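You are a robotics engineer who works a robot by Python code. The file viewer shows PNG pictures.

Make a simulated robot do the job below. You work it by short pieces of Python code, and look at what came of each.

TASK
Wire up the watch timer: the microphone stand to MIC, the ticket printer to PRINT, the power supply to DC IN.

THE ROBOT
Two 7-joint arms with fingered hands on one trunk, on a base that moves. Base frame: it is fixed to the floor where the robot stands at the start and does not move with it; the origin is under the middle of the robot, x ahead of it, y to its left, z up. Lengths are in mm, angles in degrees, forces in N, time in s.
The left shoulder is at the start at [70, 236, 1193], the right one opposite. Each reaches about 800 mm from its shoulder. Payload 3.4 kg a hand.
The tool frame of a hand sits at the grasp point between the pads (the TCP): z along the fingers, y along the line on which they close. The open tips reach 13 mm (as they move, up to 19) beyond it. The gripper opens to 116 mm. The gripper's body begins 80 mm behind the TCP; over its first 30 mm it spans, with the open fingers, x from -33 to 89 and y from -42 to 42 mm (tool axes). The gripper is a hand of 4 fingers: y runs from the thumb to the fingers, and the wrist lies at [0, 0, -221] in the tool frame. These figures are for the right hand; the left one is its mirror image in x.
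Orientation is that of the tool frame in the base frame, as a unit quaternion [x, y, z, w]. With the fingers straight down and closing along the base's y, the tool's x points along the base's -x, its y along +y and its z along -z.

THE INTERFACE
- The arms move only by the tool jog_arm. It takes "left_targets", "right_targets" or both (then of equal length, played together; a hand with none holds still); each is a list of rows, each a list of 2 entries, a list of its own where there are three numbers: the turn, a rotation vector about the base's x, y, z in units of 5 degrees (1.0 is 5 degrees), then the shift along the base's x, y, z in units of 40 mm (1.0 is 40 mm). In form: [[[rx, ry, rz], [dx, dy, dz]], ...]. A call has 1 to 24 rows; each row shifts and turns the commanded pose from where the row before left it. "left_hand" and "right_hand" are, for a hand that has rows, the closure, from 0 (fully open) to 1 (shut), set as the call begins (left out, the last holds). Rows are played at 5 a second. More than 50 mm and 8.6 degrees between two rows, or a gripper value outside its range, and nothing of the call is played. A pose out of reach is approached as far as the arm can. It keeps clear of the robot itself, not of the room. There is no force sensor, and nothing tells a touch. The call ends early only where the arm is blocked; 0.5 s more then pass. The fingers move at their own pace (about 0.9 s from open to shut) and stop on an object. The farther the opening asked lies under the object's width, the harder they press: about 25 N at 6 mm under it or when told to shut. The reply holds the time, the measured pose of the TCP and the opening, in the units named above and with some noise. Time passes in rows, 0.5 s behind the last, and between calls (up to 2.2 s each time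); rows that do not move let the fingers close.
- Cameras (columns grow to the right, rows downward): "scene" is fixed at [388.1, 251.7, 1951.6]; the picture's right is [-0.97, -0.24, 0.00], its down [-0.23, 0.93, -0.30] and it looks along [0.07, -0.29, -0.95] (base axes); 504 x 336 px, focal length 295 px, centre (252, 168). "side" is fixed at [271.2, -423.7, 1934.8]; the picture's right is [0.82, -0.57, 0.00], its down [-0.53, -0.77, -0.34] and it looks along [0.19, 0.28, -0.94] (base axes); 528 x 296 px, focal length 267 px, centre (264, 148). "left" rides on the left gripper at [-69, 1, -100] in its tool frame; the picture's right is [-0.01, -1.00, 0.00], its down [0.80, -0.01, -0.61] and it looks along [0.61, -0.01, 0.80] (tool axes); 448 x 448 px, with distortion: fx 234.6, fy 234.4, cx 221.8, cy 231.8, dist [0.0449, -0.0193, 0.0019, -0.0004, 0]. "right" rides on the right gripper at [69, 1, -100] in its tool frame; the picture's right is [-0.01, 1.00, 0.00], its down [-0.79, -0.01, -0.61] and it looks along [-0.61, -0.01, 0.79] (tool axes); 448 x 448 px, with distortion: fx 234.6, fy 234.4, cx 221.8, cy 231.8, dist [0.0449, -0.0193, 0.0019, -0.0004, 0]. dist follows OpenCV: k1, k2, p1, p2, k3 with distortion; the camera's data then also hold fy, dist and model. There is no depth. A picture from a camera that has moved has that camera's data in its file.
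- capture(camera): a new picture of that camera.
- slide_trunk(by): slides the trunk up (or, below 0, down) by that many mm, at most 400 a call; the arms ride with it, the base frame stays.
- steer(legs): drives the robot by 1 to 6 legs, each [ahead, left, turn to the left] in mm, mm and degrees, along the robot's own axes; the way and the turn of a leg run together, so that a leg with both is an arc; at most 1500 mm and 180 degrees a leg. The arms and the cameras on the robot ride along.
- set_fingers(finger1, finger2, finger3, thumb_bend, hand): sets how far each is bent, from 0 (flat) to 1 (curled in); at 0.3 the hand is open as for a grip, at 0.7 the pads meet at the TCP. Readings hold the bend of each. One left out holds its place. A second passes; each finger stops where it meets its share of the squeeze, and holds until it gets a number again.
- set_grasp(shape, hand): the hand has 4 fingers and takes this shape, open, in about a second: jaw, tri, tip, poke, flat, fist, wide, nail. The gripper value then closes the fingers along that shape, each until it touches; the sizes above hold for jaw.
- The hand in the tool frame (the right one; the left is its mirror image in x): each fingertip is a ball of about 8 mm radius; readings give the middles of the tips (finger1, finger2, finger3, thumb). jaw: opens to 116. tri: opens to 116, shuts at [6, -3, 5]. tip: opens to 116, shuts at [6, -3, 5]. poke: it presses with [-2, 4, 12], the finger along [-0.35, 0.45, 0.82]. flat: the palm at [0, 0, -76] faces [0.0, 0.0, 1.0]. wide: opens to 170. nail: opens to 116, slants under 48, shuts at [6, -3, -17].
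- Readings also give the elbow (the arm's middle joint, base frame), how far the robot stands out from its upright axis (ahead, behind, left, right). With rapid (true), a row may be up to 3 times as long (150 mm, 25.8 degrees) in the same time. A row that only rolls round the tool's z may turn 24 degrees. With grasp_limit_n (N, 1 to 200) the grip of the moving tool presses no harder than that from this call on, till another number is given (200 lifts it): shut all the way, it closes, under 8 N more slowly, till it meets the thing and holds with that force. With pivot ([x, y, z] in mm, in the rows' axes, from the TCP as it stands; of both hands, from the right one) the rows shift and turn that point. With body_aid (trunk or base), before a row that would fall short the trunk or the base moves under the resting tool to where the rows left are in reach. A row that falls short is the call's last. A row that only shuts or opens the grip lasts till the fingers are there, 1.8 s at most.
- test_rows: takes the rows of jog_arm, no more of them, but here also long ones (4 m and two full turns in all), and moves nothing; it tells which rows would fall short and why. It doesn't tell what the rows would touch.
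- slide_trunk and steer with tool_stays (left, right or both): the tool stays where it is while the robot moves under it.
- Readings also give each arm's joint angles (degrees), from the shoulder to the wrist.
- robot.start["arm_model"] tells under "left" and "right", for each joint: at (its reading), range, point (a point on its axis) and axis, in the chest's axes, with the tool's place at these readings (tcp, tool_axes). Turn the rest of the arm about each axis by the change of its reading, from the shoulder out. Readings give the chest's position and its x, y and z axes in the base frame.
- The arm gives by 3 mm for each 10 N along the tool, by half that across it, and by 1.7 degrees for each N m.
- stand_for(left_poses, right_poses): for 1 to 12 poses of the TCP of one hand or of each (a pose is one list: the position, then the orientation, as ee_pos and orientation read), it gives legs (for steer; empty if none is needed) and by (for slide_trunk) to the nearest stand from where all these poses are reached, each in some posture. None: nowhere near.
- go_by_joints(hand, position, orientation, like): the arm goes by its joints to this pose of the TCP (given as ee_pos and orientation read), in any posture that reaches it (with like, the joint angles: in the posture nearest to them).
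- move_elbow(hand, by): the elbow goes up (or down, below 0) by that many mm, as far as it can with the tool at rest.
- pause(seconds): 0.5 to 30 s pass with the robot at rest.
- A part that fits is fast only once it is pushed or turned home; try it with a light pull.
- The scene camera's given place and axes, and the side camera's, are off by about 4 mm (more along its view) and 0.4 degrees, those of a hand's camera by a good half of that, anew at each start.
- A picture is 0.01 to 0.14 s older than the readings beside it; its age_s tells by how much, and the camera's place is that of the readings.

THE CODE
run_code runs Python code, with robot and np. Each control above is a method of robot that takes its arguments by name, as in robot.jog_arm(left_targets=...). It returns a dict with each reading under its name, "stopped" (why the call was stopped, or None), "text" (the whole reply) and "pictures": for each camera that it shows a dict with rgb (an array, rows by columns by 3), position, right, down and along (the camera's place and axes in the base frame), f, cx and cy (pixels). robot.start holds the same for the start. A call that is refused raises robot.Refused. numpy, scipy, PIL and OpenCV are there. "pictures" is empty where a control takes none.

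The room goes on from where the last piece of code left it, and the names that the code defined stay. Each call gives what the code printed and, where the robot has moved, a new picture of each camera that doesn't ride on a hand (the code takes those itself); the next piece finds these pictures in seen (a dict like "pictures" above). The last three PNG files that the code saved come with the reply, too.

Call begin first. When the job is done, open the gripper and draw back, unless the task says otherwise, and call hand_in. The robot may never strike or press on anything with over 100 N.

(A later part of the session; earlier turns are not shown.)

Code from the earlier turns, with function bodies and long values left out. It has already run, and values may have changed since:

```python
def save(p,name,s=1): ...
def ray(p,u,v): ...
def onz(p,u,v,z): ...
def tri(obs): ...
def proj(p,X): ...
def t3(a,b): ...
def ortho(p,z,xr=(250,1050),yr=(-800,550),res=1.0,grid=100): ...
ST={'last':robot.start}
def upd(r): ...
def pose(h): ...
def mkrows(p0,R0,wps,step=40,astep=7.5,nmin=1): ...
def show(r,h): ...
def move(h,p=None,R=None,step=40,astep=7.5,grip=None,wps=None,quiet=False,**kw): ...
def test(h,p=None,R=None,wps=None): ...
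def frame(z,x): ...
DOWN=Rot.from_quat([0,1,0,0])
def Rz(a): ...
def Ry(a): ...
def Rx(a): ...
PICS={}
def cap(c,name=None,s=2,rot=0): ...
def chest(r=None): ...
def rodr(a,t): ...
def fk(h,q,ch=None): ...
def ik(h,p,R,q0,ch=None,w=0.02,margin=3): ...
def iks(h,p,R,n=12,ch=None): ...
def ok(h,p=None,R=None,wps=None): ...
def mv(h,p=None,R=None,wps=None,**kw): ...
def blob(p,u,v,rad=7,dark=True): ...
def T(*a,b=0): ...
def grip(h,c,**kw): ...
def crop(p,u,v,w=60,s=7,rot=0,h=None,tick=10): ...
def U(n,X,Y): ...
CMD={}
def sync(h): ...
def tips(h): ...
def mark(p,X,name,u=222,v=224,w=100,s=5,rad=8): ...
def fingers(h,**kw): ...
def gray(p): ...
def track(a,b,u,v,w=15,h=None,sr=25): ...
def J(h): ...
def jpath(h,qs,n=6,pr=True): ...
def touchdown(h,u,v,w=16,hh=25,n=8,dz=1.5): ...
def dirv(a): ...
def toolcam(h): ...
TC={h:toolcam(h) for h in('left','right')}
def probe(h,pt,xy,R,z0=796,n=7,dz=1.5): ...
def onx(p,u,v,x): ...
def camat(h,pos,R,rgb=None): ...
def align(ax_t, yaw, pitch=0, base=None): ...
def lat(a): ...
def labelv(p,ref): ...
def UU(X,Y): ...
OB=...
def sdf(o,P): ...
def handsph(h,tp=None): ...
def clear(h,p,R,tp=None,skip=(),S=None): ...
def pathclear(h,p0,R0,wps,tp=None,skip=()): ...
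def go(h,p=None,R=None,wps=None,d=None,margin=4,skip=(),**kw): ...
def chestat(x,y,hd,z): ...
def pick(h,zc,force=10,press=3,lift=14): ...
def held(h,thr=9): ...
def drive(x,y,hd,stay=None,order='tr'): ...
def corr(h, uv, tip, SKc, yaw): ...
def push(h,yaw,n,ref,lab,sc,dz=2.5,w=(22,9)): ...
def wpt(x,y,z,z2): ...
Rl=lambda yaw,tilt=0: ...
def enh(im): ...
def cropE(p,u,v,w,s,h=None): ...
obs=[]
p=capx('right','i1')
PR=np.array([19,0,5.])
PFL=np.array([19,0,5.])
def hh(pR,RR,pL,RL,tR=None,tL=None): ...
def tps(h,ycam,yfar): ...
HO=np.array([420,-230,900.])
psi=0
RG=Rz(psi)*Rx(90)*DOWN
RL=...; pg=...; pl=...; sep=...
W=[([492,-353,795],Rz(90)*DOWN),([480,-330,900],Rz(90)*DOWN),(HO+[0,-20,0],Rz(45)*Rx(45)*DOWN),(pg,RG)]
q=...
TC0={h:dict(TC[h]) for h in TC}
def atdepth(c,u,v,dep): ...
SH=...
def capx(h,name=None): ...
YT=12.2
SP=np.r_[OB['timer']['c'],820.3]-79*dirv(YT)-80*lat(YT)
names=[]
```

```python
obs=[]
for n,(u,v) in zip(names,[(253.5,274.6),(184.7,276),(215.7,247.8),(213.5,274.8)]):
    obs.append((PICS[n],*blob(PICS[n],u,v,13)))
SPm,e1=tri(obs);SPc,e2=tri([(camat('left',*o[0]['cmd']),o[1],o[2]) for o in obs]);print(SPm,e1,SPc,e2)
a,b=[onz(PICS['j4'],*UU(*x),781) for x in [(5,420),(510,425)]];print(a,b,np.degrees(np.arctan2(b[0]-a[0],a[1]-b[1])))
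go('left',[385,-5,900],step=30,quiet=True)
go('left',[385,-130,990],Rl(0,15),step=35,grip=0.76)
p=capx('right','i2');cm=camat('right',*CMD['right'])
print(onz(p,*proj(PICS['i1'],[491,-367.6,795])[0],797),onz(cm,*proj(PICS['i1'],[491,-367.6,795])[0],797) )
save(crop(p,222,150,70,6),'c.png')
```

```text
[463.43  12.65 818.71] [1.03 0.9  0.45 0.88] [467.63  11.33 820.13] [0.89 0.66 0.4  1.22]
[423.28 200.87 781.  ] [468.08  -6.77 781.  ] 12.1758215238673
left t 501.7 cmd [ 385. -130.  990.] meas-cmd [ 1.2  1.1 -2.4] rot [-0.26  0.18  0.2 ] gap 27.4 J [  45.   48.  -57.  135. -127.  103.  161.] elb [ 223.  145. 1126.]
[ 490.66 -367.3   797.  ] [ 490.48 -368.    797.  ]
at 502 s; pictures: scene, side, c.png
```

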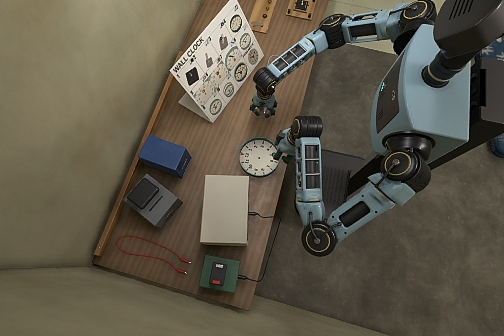

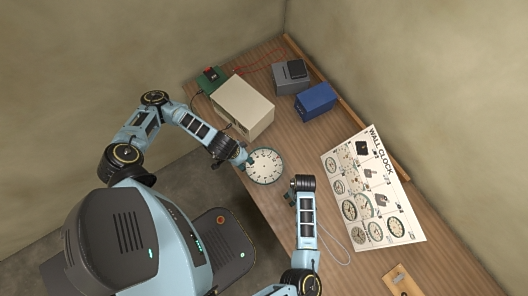

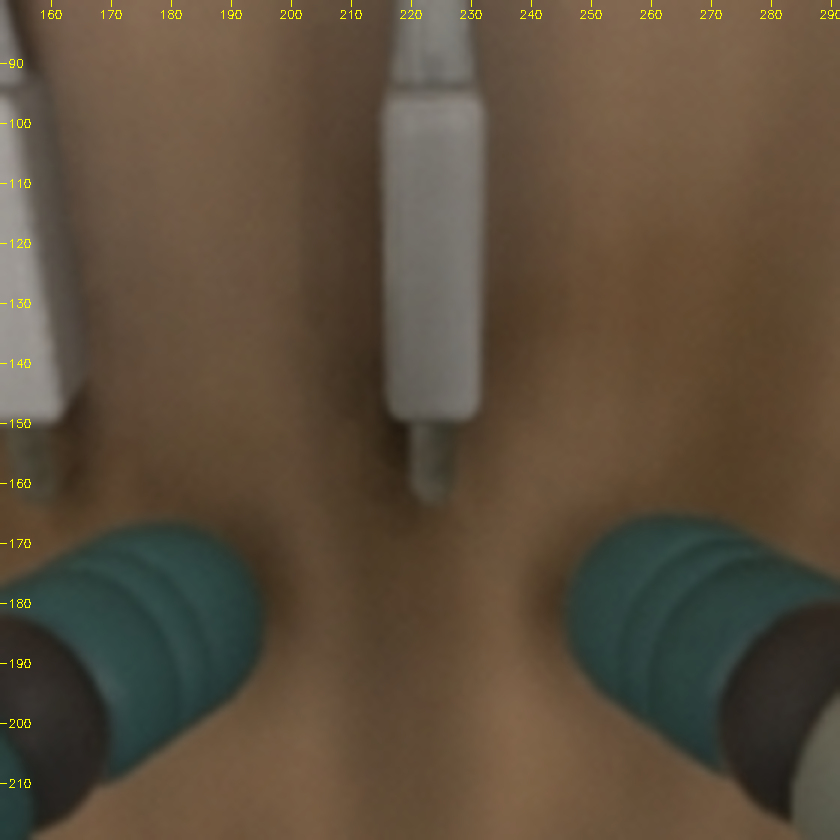

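```python
go('right',[490.4,-353.5,812],step=12,grip=0.83)
go('right',[490.4,-353.5,793.8],step=6,hold=2)
p0=capx('right','i3')
grip('right',1.0,grasp_limit_n=15);r=upd(robot.pause(seconds=0.5));print(r['right_fingertips'])
p1=cap('right')
go('right',d=[0,0,25],step=8,hold=2,check=False);print(ST['last']['right_fingertips'])
p2=capx('right','i4')
save(np.hstack([crop(p,222,165,45,5,h=75) for p in (p0,p1,p2)]),'c.png')
```

```text
right t 502.7 cmd [ 490.4 -353.5  812. ] meas-cmd [-0.2  0.6 -0.3] rot [0.08 0.08 0.  ] gap 18.4 J [  51.   19.  -72.   74. -126.   83.   52.] elb [ 286. -578. 1093.]
right t 504.0 cmd [ 490.4 -353.5  793.8] meas-cmd [ 0.7 -0.5  1.5] rot [-0. -0.  0.] gap 18.6 J [  50.   18.  -73.   71. -127.   80.   51.] elb [ 284. -569. 1087.]
right grip 1.0 gap 0.0 [0.68, 0.71, 0.71, 0.7] [[19.2, 11.6, 4.5], [-18.7, 5.2, 4.8], [-19.0, -4.8, 4.3], [18.6, -8.3, 5.0]]
[[19.2, 11.6, 4.5], [-18.7, 5.2, 4.8], [-19.9, -5.8, 3.0], [18.6, -8.3, 5.0]]
right t 507.1 cmd [ 490.4 -353.5  818.8] meas-cmd [ 1.7 -1.1 -1.2] rot [-0.08 -0.08  0.  ] gap 0.5 J [  51.   19.  -72.   75. -126.   83.   52.] elb [ 286. -576. 1091.]
[[19.2, 11.6, 4.5], [-18.7, 5.2, 4.8], [-19.9, -5.8, 3.0], [17.9, -8.1, 3.6]]
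at 507 s; pictures: scene, side, c.png
```

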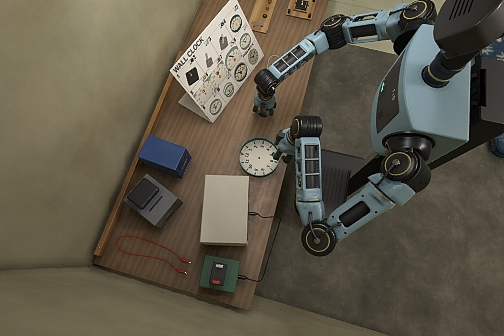

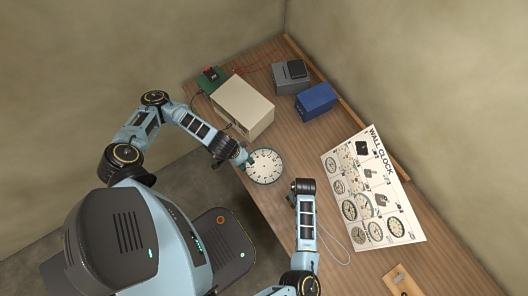

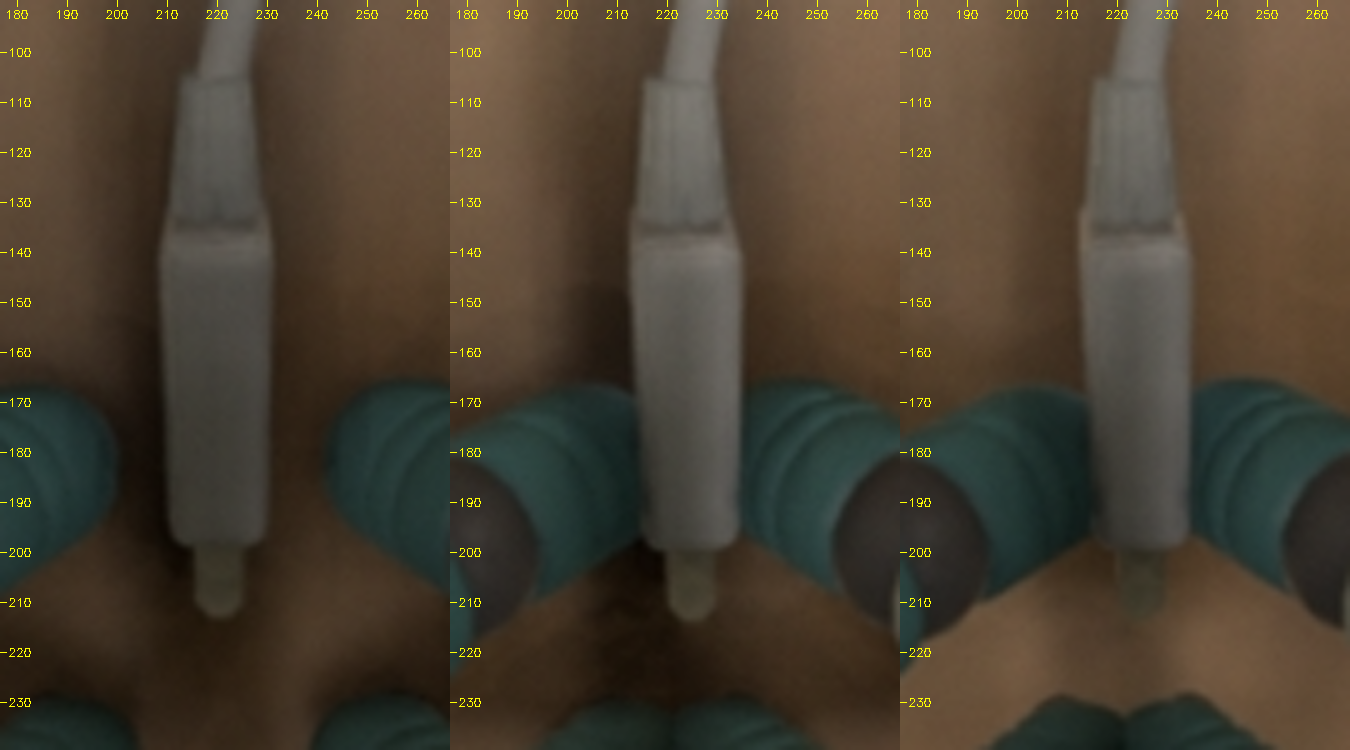

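```python
print(W,HO,sep,pg)
a=capx('right');b=capx('left');s=cap('scene');d=cap('side')
save(np.hstack([a['rgb'],b['rgb']]),'a.png',2)
save(s['rgb'],'b.png',2);save(d['rgb'],'c.png',2)
print(ST['last']['right_fingertips'],TC)
```

```text
[([492, -353, 795], Rotation.from_matrix(array([[-0., -1.,  0.],
                            [-1.,  0.,  0.],
                            [-0.,  0., -1.]]))), ([480, -330, 900], Rotation.from_matrix(array([[-0., -1.,  0.],
                            [-1.,  0.,  0.],
                            [-0.,  0., -1.]]))), (array([ 420., -250.,  900.]), Rotation.from_matrix(array([[-0.71, -0.5 , -0.5 ],
                            [-0.71,  0.5 ,  0.5 ],
                            [-0.  ,  0.71, -0.71]]))), (array([ 457., -235.,  900.]), Rotation.from_matrix(array([[-1.,  0.,  0.],
                            [ 0.,  0.,  1.],
                            [ 0.,  1., -0.]])))] [ 420. -230.  900.] 18 [ 457. -235.  900.]
[[19.2, 11.6, 4.5], [-18.7, 5.2, 4.8], [-19.9, -5.8, 3.0], [17.9, -8.1, 3.6]] {'left': {'position': array([ -72.4 ,   -0.66, -103.12]), 'right': array([-0.01, -1.  , -0.  ]), 'down': array([ 0.79, -0.01, -0.61]), 'along': array([ 0.61, -0.  ,  0.79]), 'f': 234.6, 'cx': 221.8, 'cy': 231.8, 'fy': 234.4, 'dist': array([ 0.04, -0.02,  0.  , -0.  ,  0.  ]), 'model': 'radial', 'age_s': 0.08}, 'right': {'position': array([ 67.84,   1.3 , -99.01]), 'right': array([-0.01,  1.  ,  0.  ]), 'down': array([-0.79, -0.01, -0.61]), 'along': array([-0.61, -0.01,  0.79]), 'f': 234.6, 'cx': 221.8, 'cy': 231.8, 'fy': 234.4, 'dist': array([ 0.04, -0.02,  0.  , -0.  ,  0.  ]), 'model': 'radial', 'age_s': 0.076}}
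at 507 s; pictures: a.png, b.png, c.png
```

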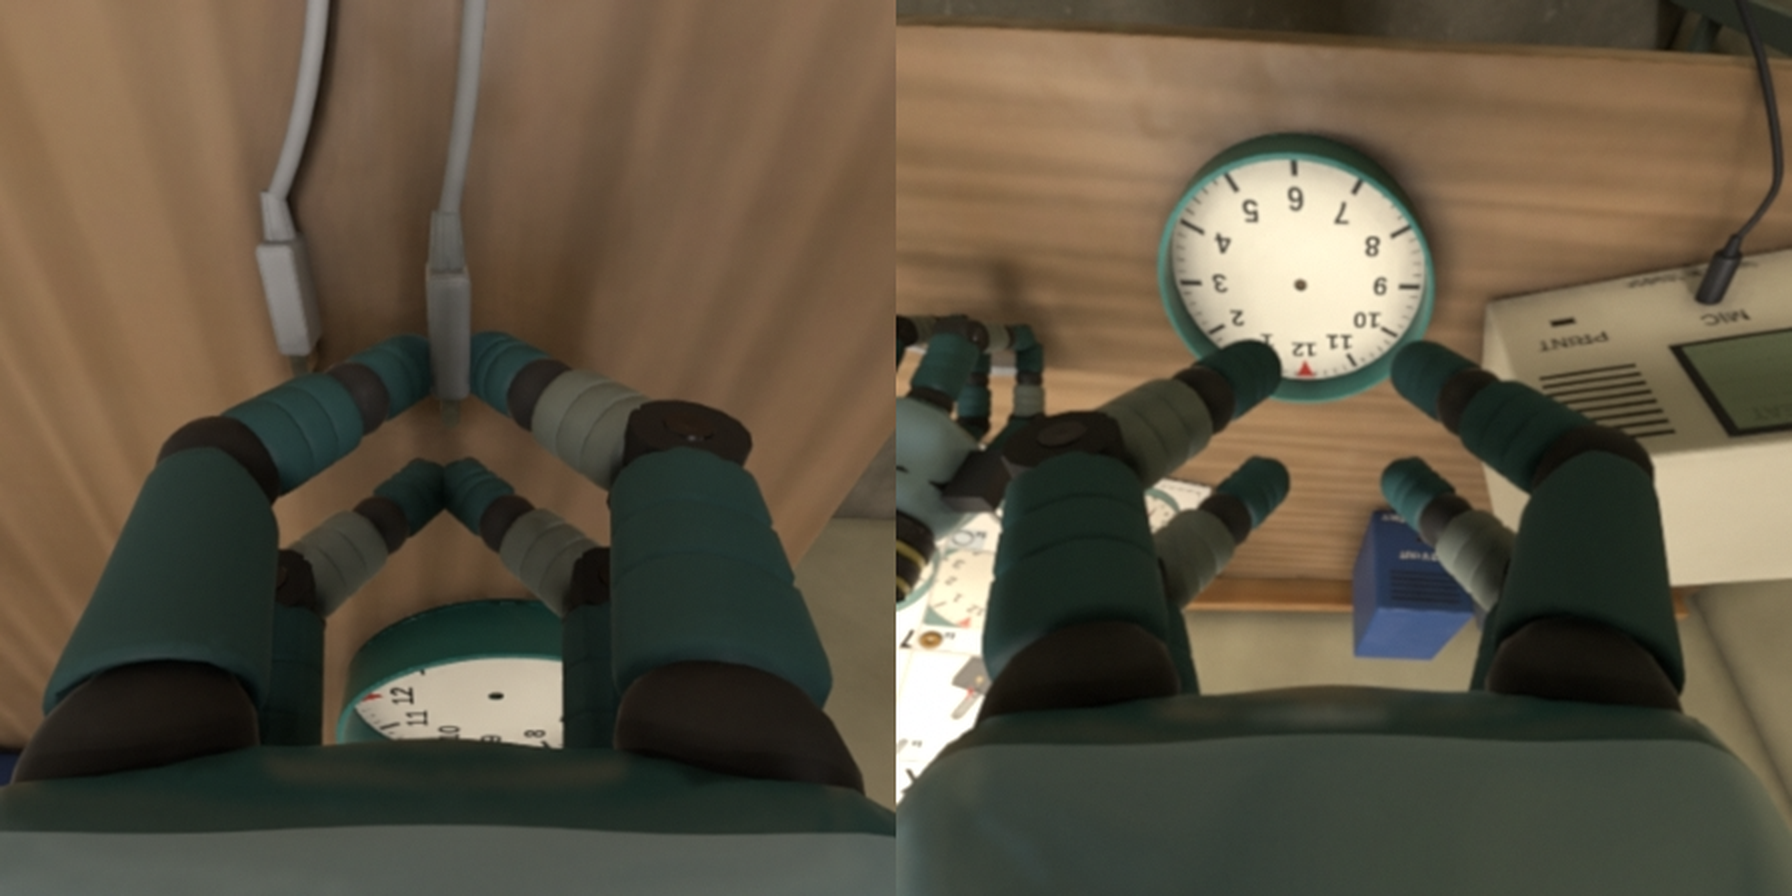

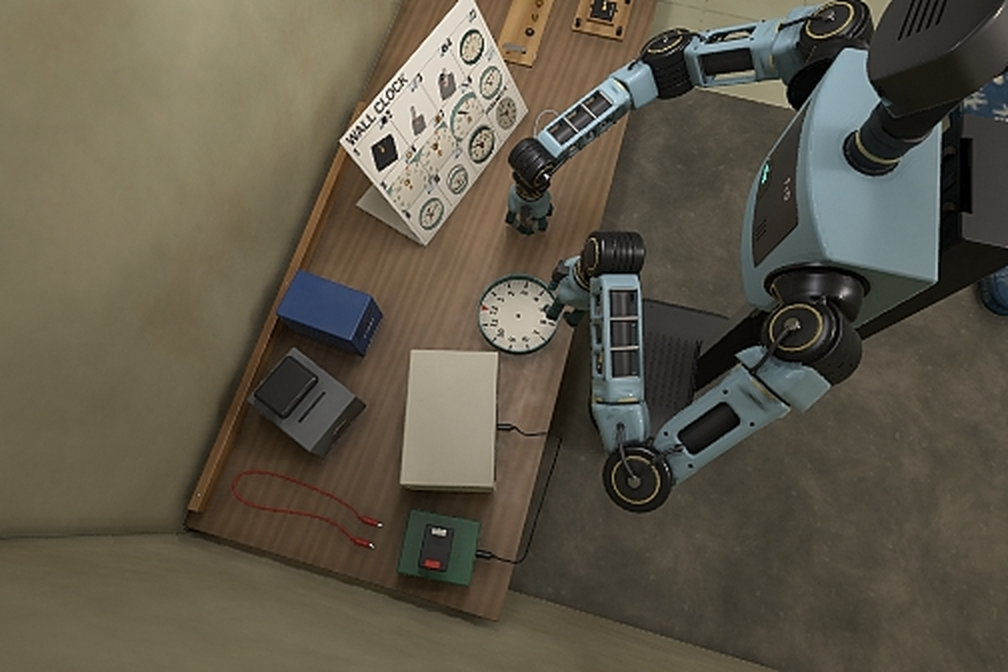

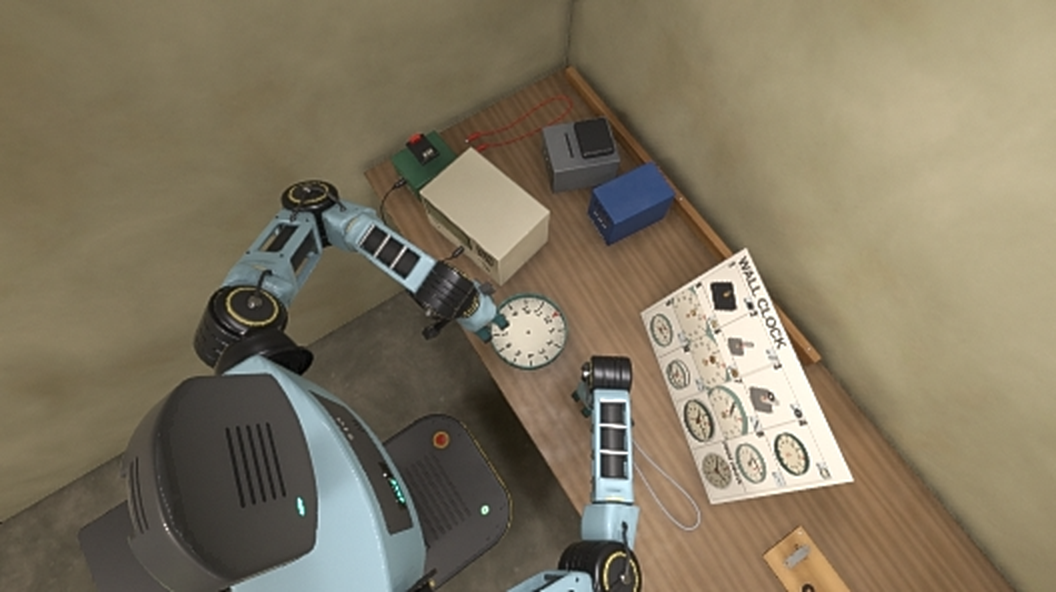

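```python
print(HO,pg,RG.as_matrix())
for w in W[1:]:
    pass
# clearance between the hands along the way
for (p,R) in W[1:]:
    print(hh(np.array(p,float),R,*CMD['left']))
go('right',wps=[W[1]],step=25)
a=capx('right');print(ST['last']['right_fingertips'])
go('right',wps=W[2:],step=25,astep=7,hold=1)
b=capx('right','ho1');print(ST['last']['right_fingertips'])
c=capx('left','ho1l')
save(np.hstack([a['rgb'],b['rgb'],c['rgb']]),'a.png',1.4)
```

```text
[ 420. -230.  900.] [ 457. -235.  900.] [[-1.  0.  0.]
 [ 0.  0.  1.]
 [ 0.  1. -0.]]
(np.float64(110.5), 'lamp', 'f1.1')
(np.float64(66.5), 'f1.1', 'f1.1')
(np.float64(99.3), 'tip0', 'tip1')
right t 508.7 cmd [ 480. -330.  900.] meas-cmd [-0.1 -0.1 -0.1] rot [-0.08 -0.08  0.  ] gap 0.8 J [  56.   19.  -70.   85. -122.   94.   59.] elb [ 300. -580. 1112.]
[[19.2, 11.6, 4.5], [-18.7, 5.2, 4.8], [-19.9, -5.8, 3.0], [17.9, -8.1, 3.6]]
right t 514.1 cmd [ 457. -235.  900.] meas-cmd [ 0.   1.8 -0.3] rot [ 0.16  0.24 -0.08] gap 1.3 J [ 18.   8. -24.  63. -71.  72.  76.] elb [ 179. -540. 1000.]
[[19.2, 11.6, 4.5], [-18.7, 5.2, 4.8], [-19.9, -5.8, 3.0], [17.9, -8.1, 3.6]]
at 514 s; pictures: scene, side, a.png
```

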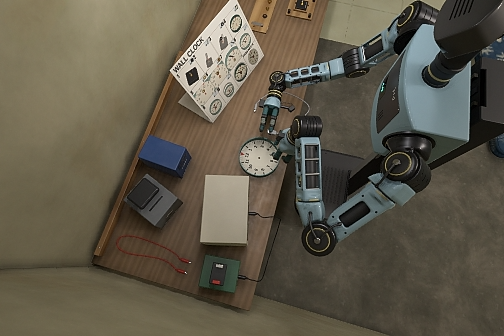

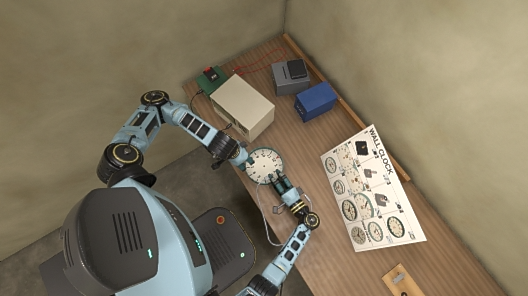

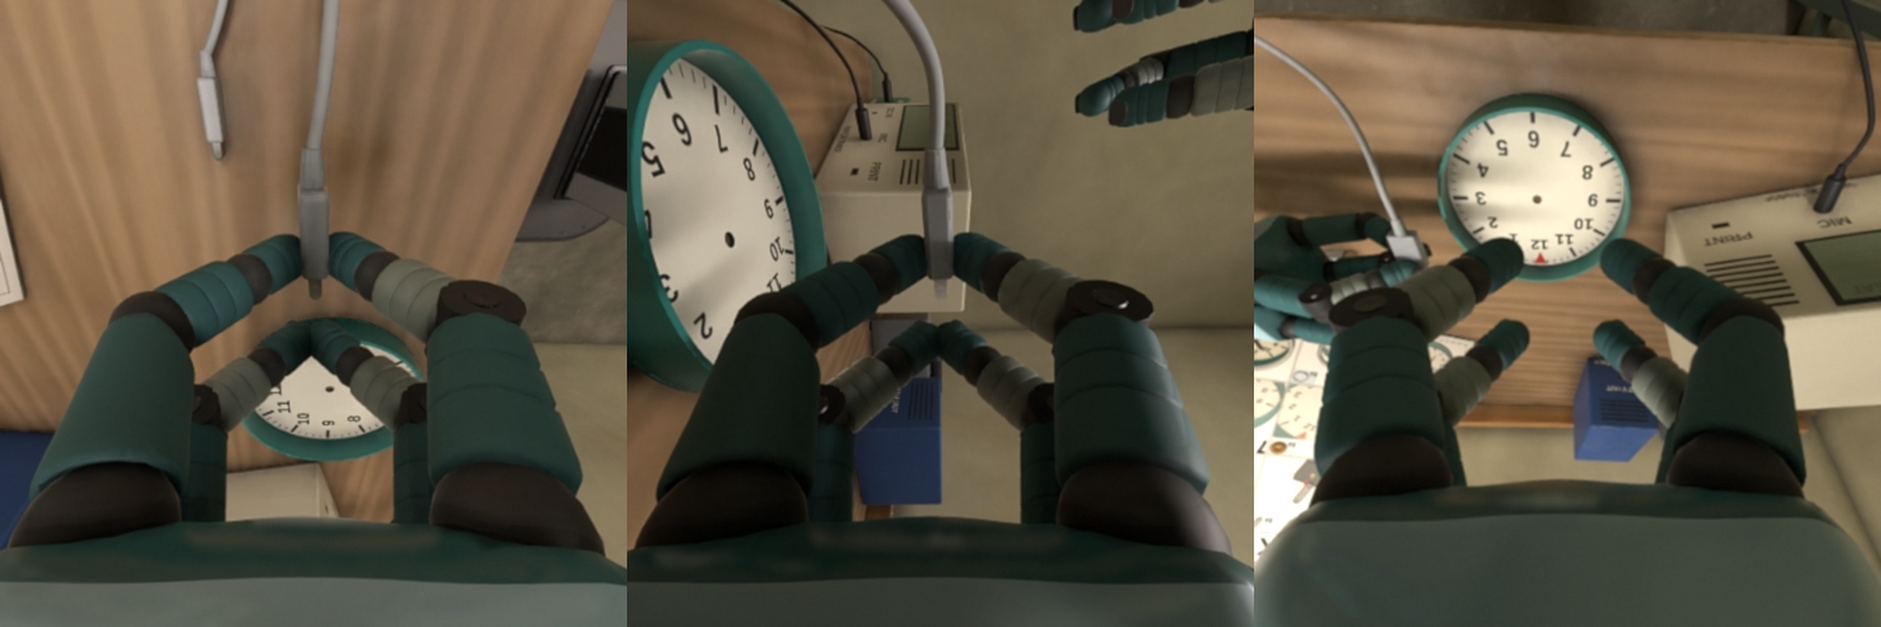

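```python
RL=Rl(0,15)
pl=HO-RL.apply(PFL);print(pl)
tR=np.array(ST['last']['right_fingertips']);tL=np.array(ST['last']['left_fingertips']);print(tL)
p0=CMD['left'][0];p1=pl+[-10,15,55]
for f in np.linspace(0,1,6):print(hh(*CMD['right'],p0*(1-f)+p1*f,RL))
go('left',p1,RL,step=25,hold=1)
b=capx('right','ho2');c=capx('left','ho2l')
save(np.hstack([b['rgb'],c['rgb']]),'a.png',2)
```

```text
[ 400.35 -230.    899.91]
[[-19.6  21.7   5.3]
 [ 19.7  22.2   5.6]
 [ 19.4 -21.1   4.1]
 [-17.8 -22.4   4.8]]
(np.float64(99.3), 'tip0', 'tip1')
(np.float64(83.1), 'tip0', 'tip1')
(np.float64(67.5), 'f0.2', 'tip1')
(np.float64(52.1), 'f0.1', 'tip1')
(np.float64(36.0), 'f0.1', 'tip1')
(np.float64(21.5), 'f0.1', 'tip1')
left t 515.6 cmd [ 390.35 -215.    954.91] meas-cmd [ 1.65  0.1  -2.01] rot [-0.16  0.3   0.33] gap 27.4 J [  47.   30.  -67.  123. -138.  105.  166.] elb [ 260.   76. 1090.]
at 516 s; pictures: scene, side, a.png
```

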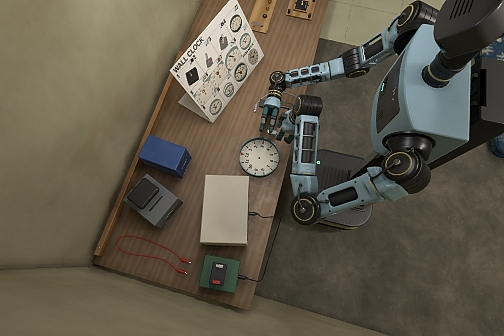

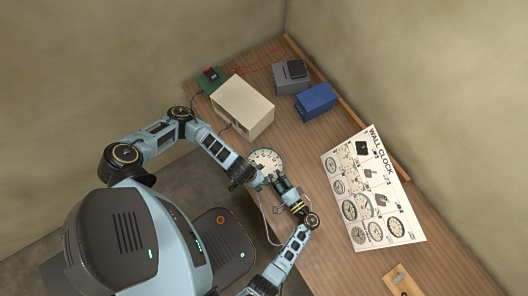

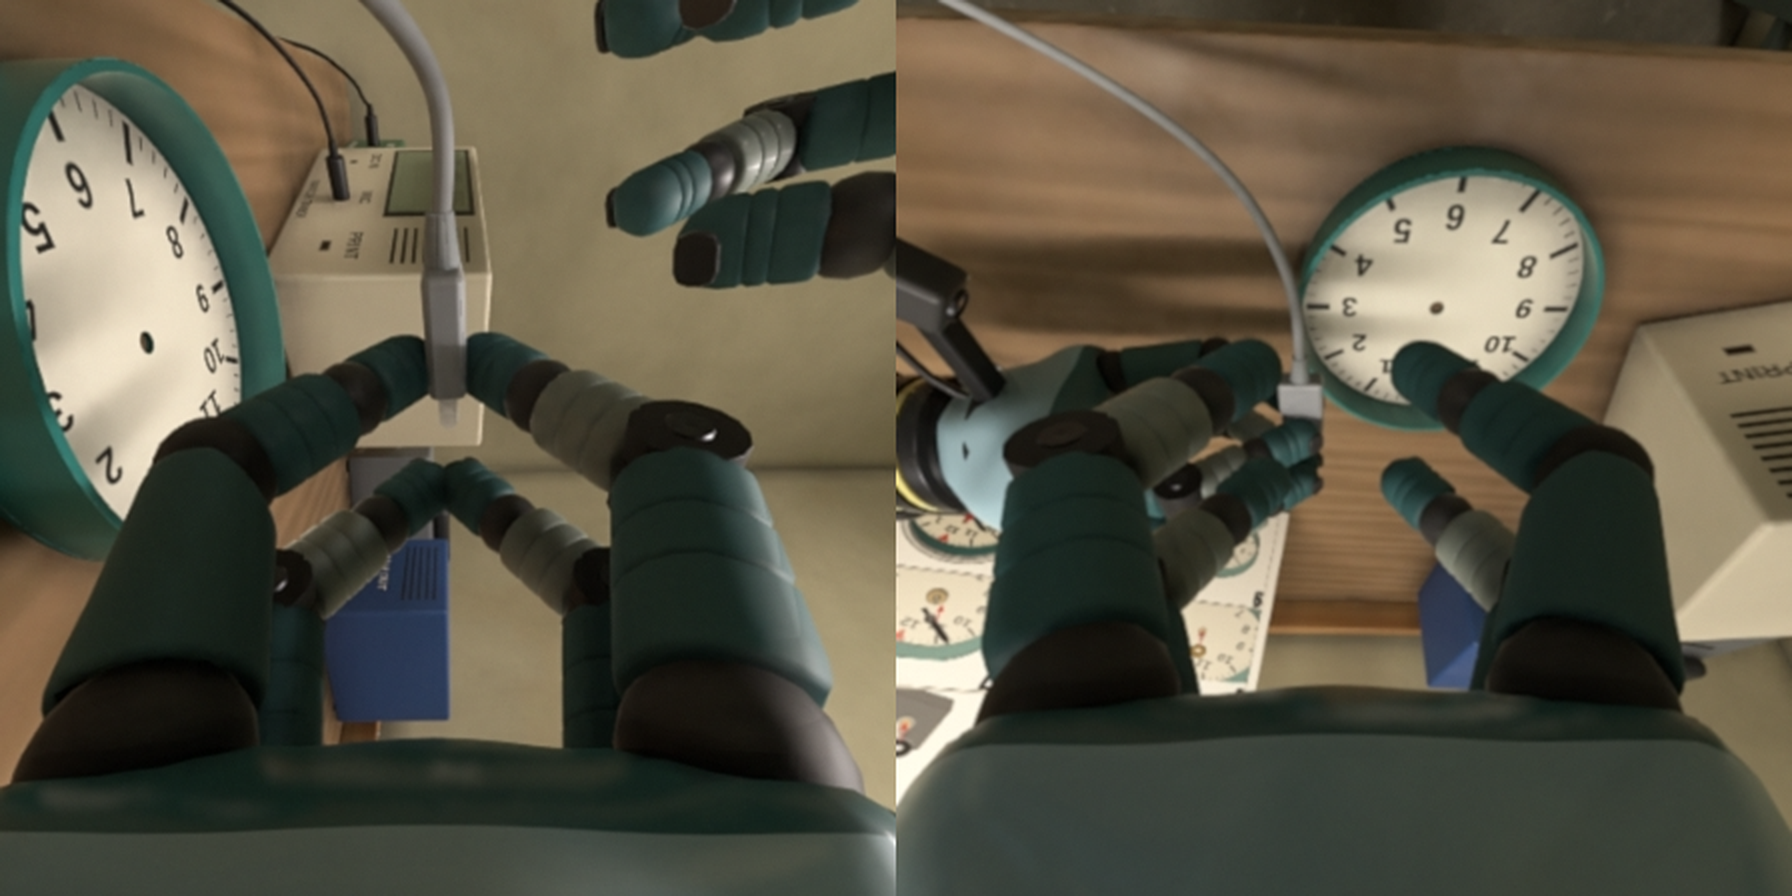

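```python
save(np.hstack([cropE('ho2l',203,200,35,12),cropE('ho2',222,160,35,6,h=70)]),'a.png')
o=ortho(PICS['ho2l'],905.5,(370,470),(-270,-190),0.125,10)
save(o,'b.png')
```

```text
at 516 s; pictures: a.png, b.png
```

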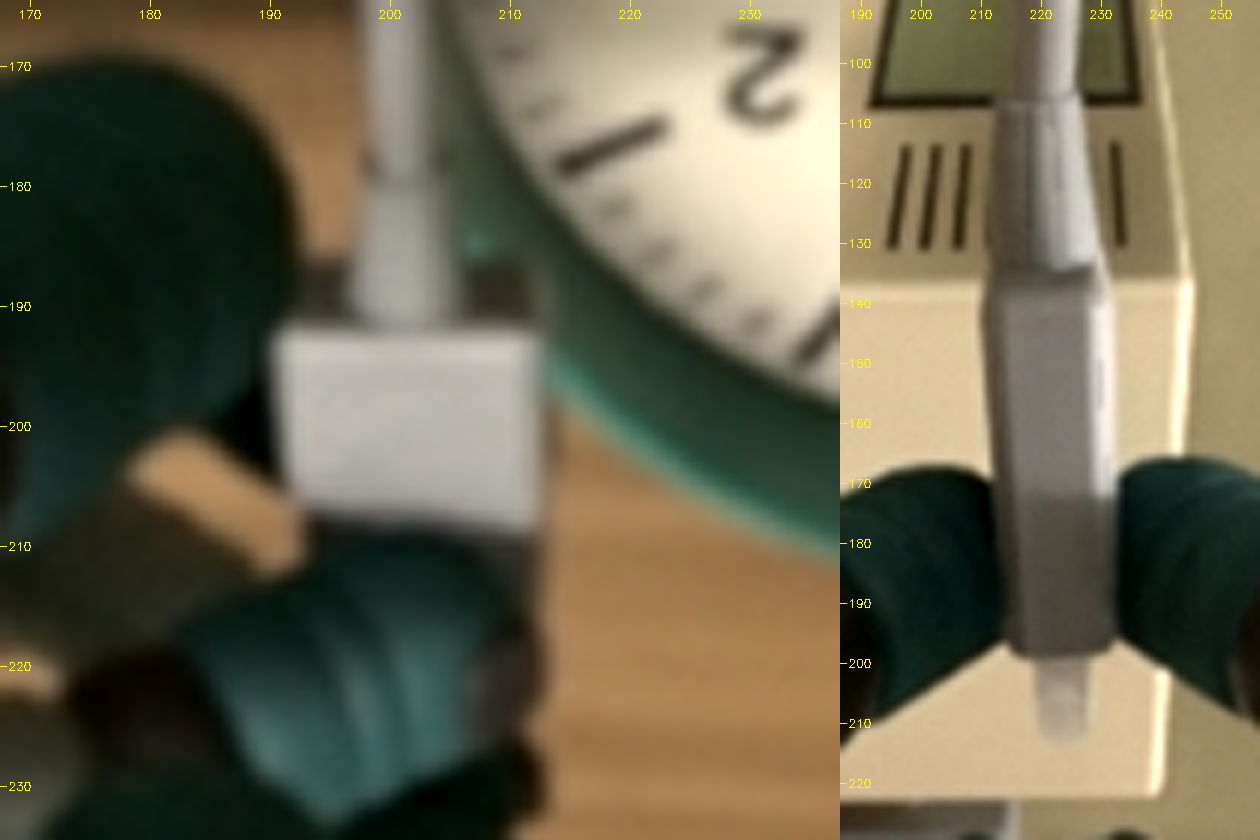

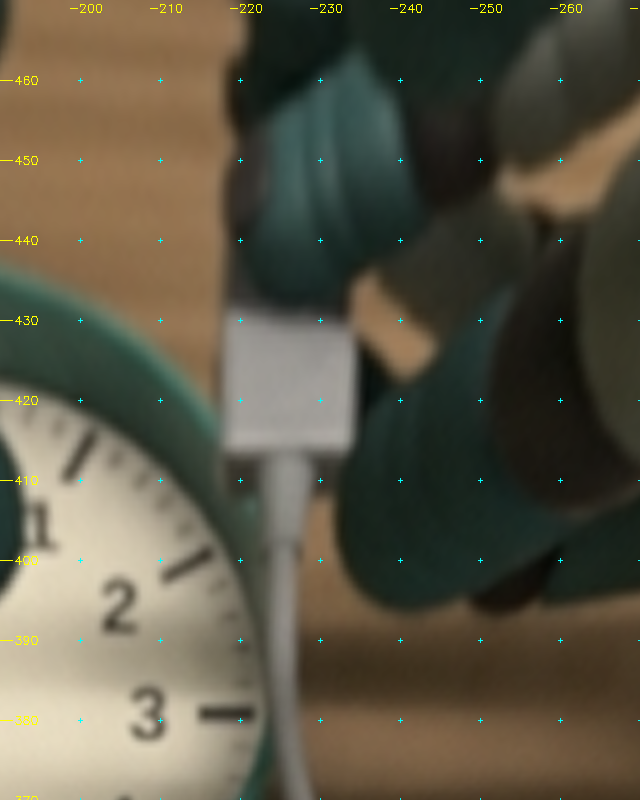

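```python
def aty(p,u,v,y):
    o,d=ray(p,u,v);return o+d*(y-o[1])/d[1]
p=PICS['ho2']
print('rear',aty(p,221,134,-234.3),'front',aty(p,223.5,199,-234.3),'tip',aty(p,223.7,211,-232.3))
T=np.array([419.0,-226.2,901.5])
RL=Rl(-1,15)
pl=T-RL.apply(PFL);print(pl)
pm=pose('right')
for dz in (50,40,30,20,10,0):print(dz,hh(*pm,pl+[0,0,dz],RL),hh(*pm,pl+[-3,0,dz],RL),hh(*pm,pl+[0,0,dz],RL,tL=tps('left',6,14)))
```

```text
rear [ 415.17 -234.3   901.99] front [ 443.99 -234.3   902.79] tip [ 451.86 -232.3   902.86]
[ 399.36 -225.86  901.41]
50 (np.float64(7.3), 'f0.1', 'tip1') (np.float64(9.6), 'f0.1', 'tip1') (np.float64(12.7), 'f0.1', 'tip1')
40 (np.float64(4.3), 'f0.1', 'tip1') (np.float64(6.9), 'f0.1', 'tip1') (np.float64(7.8), 'f0.1', 'tip1')
30 (np.float64(2.1), 'f0.1', 'tip1') (np.float64(5.0), 'f0.1', 'tip1') (np.float64(4.9), 'f0.2', 'tip1')
20 (np.float64(2.5), 'f0.2', 'tip1') (np.float64(5.5), 'f0.2', 'tip1') (np.float64(2.9), 'f0.2', 'tip1')
10 (np.float64(4.7), 'f0.1', 'f1.2') (np.float64(7.6), 'f0.1', 'f1.2') (np.float64(4.1), 'f0.2', 'f1.2')
0 (np.float64(6.8), 'f0.0', 'f1.1') (np.float64(9.7), 'f0.0', 'f1.1') (np.float64(6.2), 'f0.2', 'f1.2')
at 516 s; pictures: none, as the robot has not moved
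```

```python
go('left',wps=[(pl+[-6,0,48],RL),(pl+[-6,0,20],RL),(pl+[-4,0,3],RL)],step=10,hold=2)
b=capx('right','ho3');c=capx('left','ho3l')
save(np.hstack([crop(b,222,160,70,6),crop(c,220,225,70,6)]),'a.png')
r=ST['last'];tl=pose('left')[0]+pose('left')[1].apply(np.array(r['left_fingertips']));print(tl, proj(b,tl))
```

```text
left t 517.9 cmd [ 395.36 -225.86  904.41] meas-cmd [-1.16  0.86 -2.11] rot [-0.23  0.3   0.16] gap 27.4 J [  43.   29.  -71.  118. -144.   98.  165.] elb [ 253.   66. 1075.]
[[ 376.27 -246.48  892.29]
 [ 414.35 -247.5   901.98]
 [ 414.31 -204.19  903.17]
 [ 378.53 -202.41  893.05]] [[179.54 -19.35]
 [221.02 141.75]
 [223.68 114.53]
 [197.67  14.15]]
at 518 s; pictures: scene, side, a.png
```

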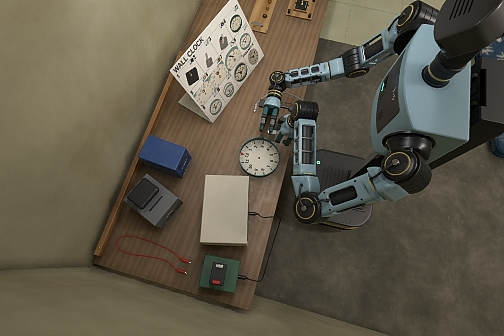

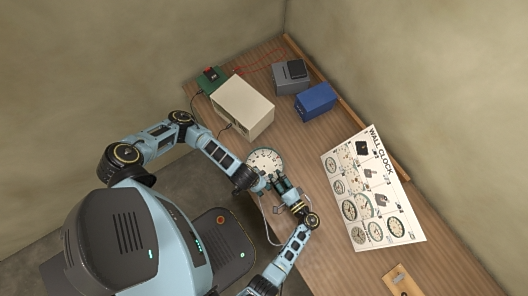

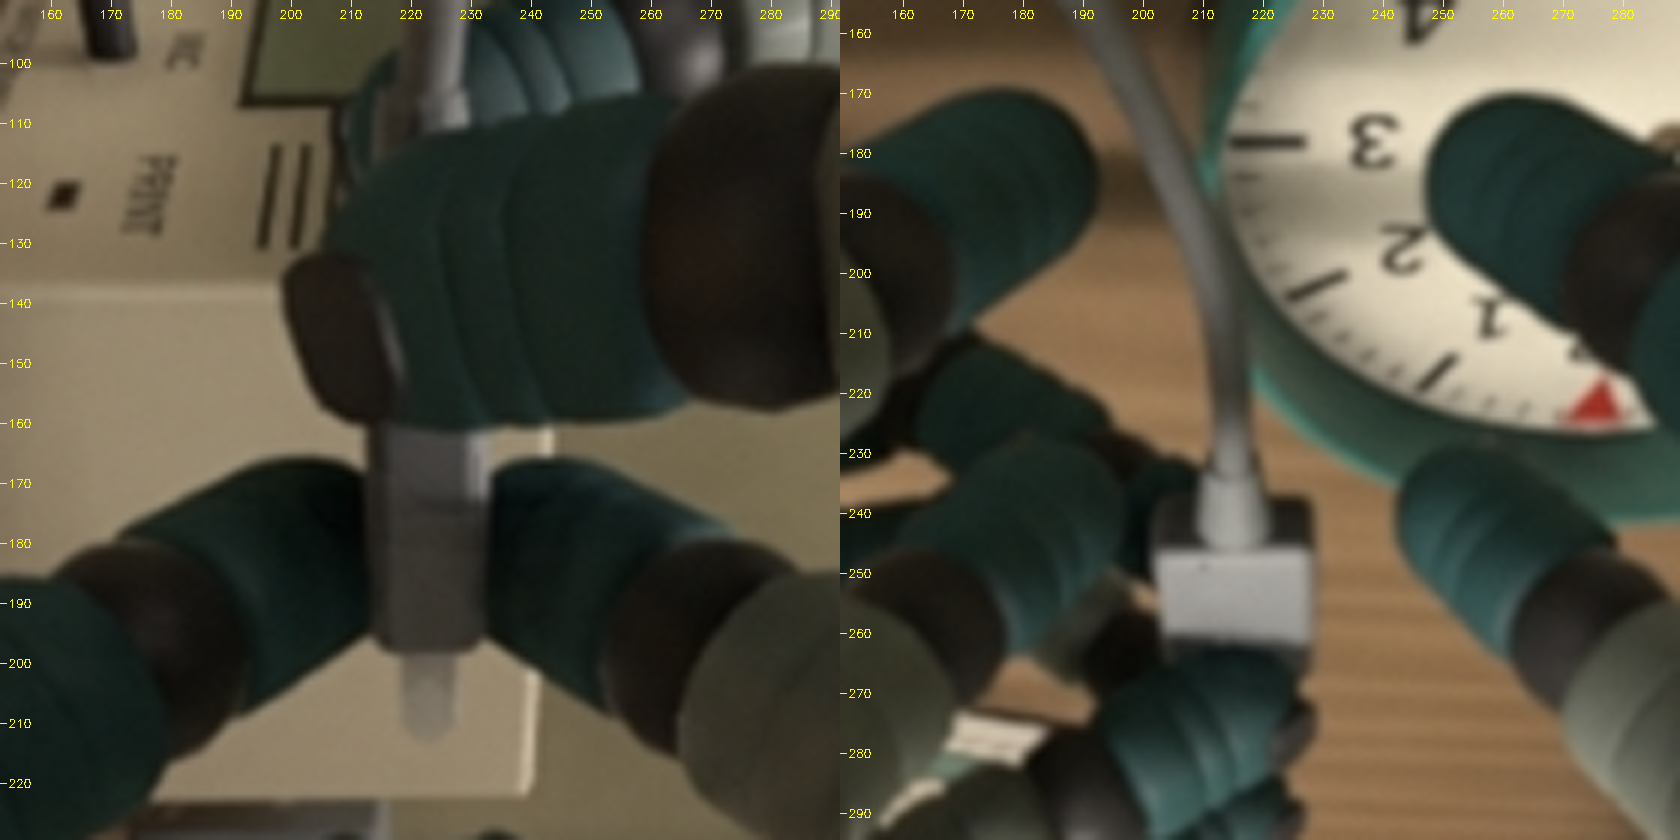

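```python
go('left',d=[4.5,-2.3,-0.3],step=3,hold=2,check=False)
grip('left',0.82,grasp_limit_n=200)
b=capx('right','ho4');c=capx('left','ho4l')
save(np.hstack([cropE(b,222,160,70,6),cropE(c,220,225,70,6)]),'a.png')
r=ST['last'];tl=pose('left')[0]+pose('left')[1].apply(np.array(r['left_fingertips']));print(tl, proj(b,tl))
```

```text
left t 519.2 cmd [ 399.86 -228.16  904.11] meas-cmd [-1.66 -0.04 -1.91] rot [-0.35  0.3   0.15] gap 27.4 J [  44.   28.  -71.  117. -143.   97.  164.] elb [ 252.   64. 1076.]
left grip 0.82 gap 21.5 [0.62, 0.62, 0.62, 0.62] [[-18.4, 19.7, 5.7], [18.5, 19.6, 5.2], [18.6, -19.7, 4.6], [-17.3, -19.2, 4.9]]
[[ 381.46 -247.52  892.04]
 [ 417.02 -247.89  901.89]
 [ 417.55 -208.59  902.25]
 [ 382.9  -208.63  892.85]] [[180.42   8.91]
 [220.87 149.98]
 [221.88 123.96]
 [196.73  27.63]]
at 521 s; pictures: scene, side, a.png
```

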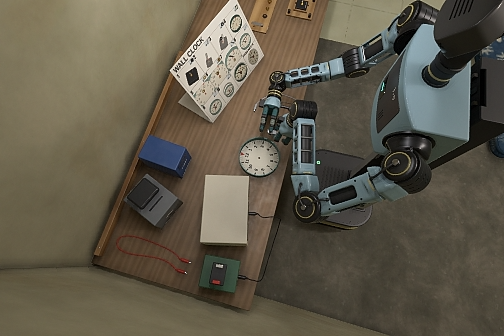

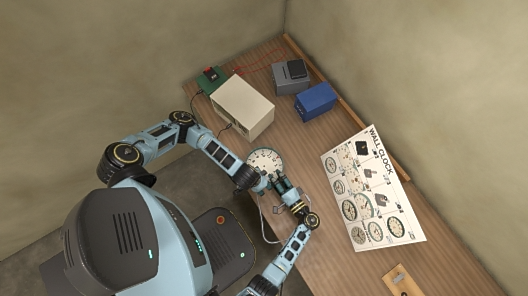

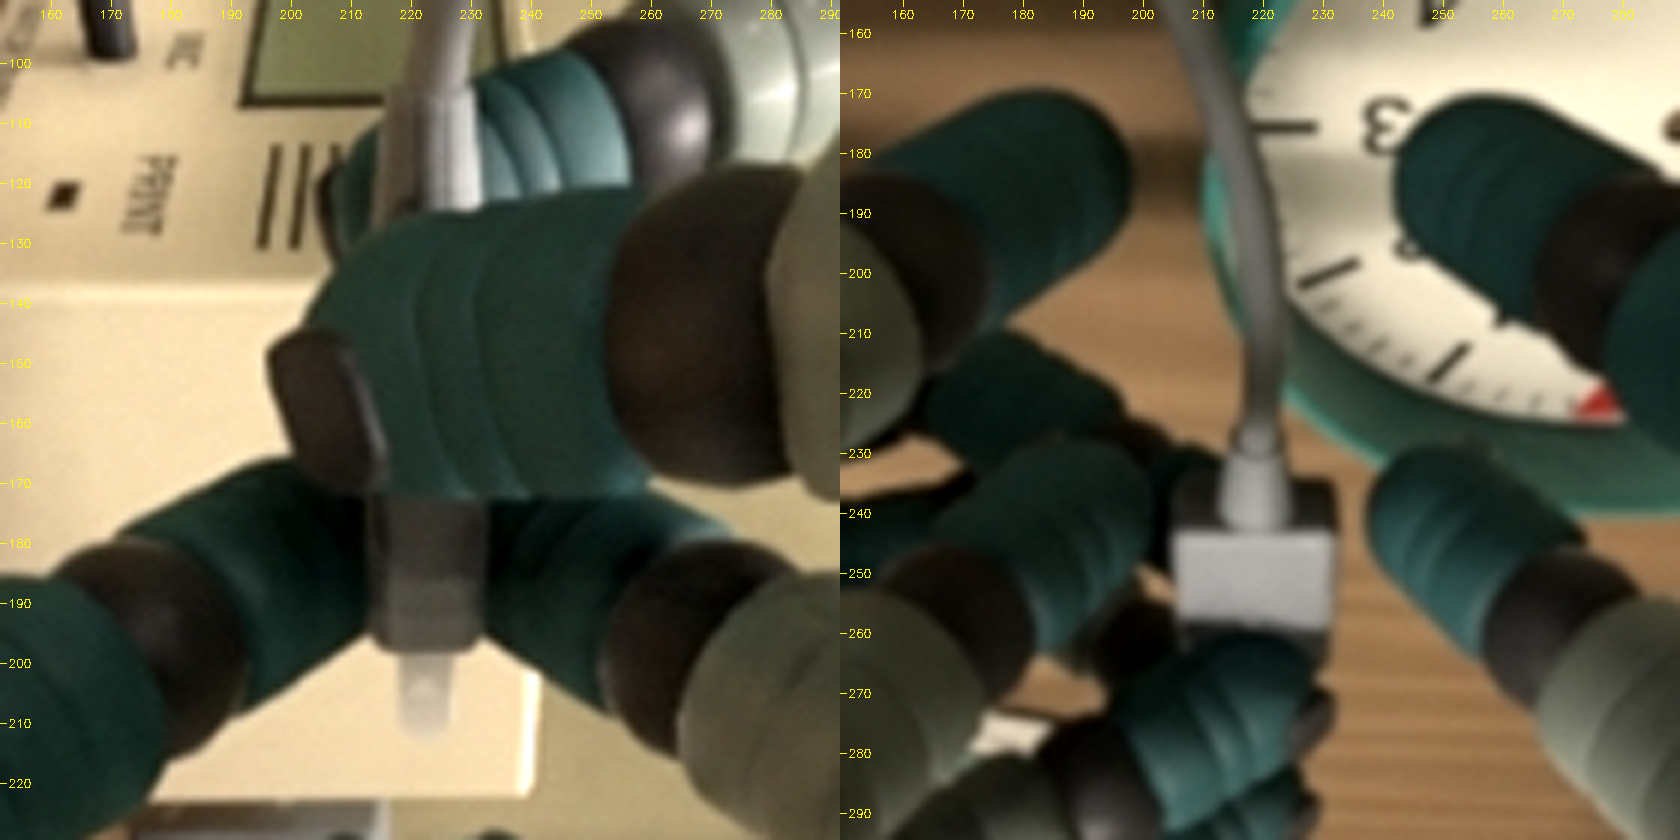

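```python
go('left',d=[3.8,-0.4,0],step=3,hold=2,check=False)
print(hh(*pose('right'),*pose('left')))
b0=capx('right');c0=capx('left')
grip('left',1.0,grasp_limit_n=15);r=upd(robot.pause(seconds=0.5));print(r['left_fingertips'],r['right_fingertips'])
b=capx('right','ho5');c=capx('left','ho5l')
save(np.vstack([np.hstack([cropE(b0,222,160,70,5),cropE(c0,220,225,70,5)]),np.hstack([cropE(b,222,160,70,5),cropE(c,220,225,70,5)])]),'a.png')
```

```text
left t 522.2 cmd [ 403.66 -228.56  904.11] meas-cmd [-0.86 -0.14 -2.51] rot [-0.23  0.41  0.16] gap 21.7 J [  44.   28.  -71.  116. -143.   97.  164.] elb [ 254.   63. 1075.]
(np.float64(2.7), 'f0.0', 'f1.1')
left grip 1.0 gap 0.0 [0.7, 0.66, 0.66, 0.7] [[-18.4, 5.8, 6.1], [18.8, 13.5, 4.6], [18.7, -14.7, 4.1], [-18.6, -5.3, 5.3]]
[[-18.4, 5.8, 6.1], [18.8, 13.5, 4.6], [19.1, -14.5, 4.2], [-18.9, -5.7, 4.5]] [[19.5, 10.2, 4.3], [-18.7, 5.2, 4.8], [-19.9, -5.8, 3.0], [18.0, -8.2, 5.3]]
at 524 s; pictures: scene, side, a.png
```

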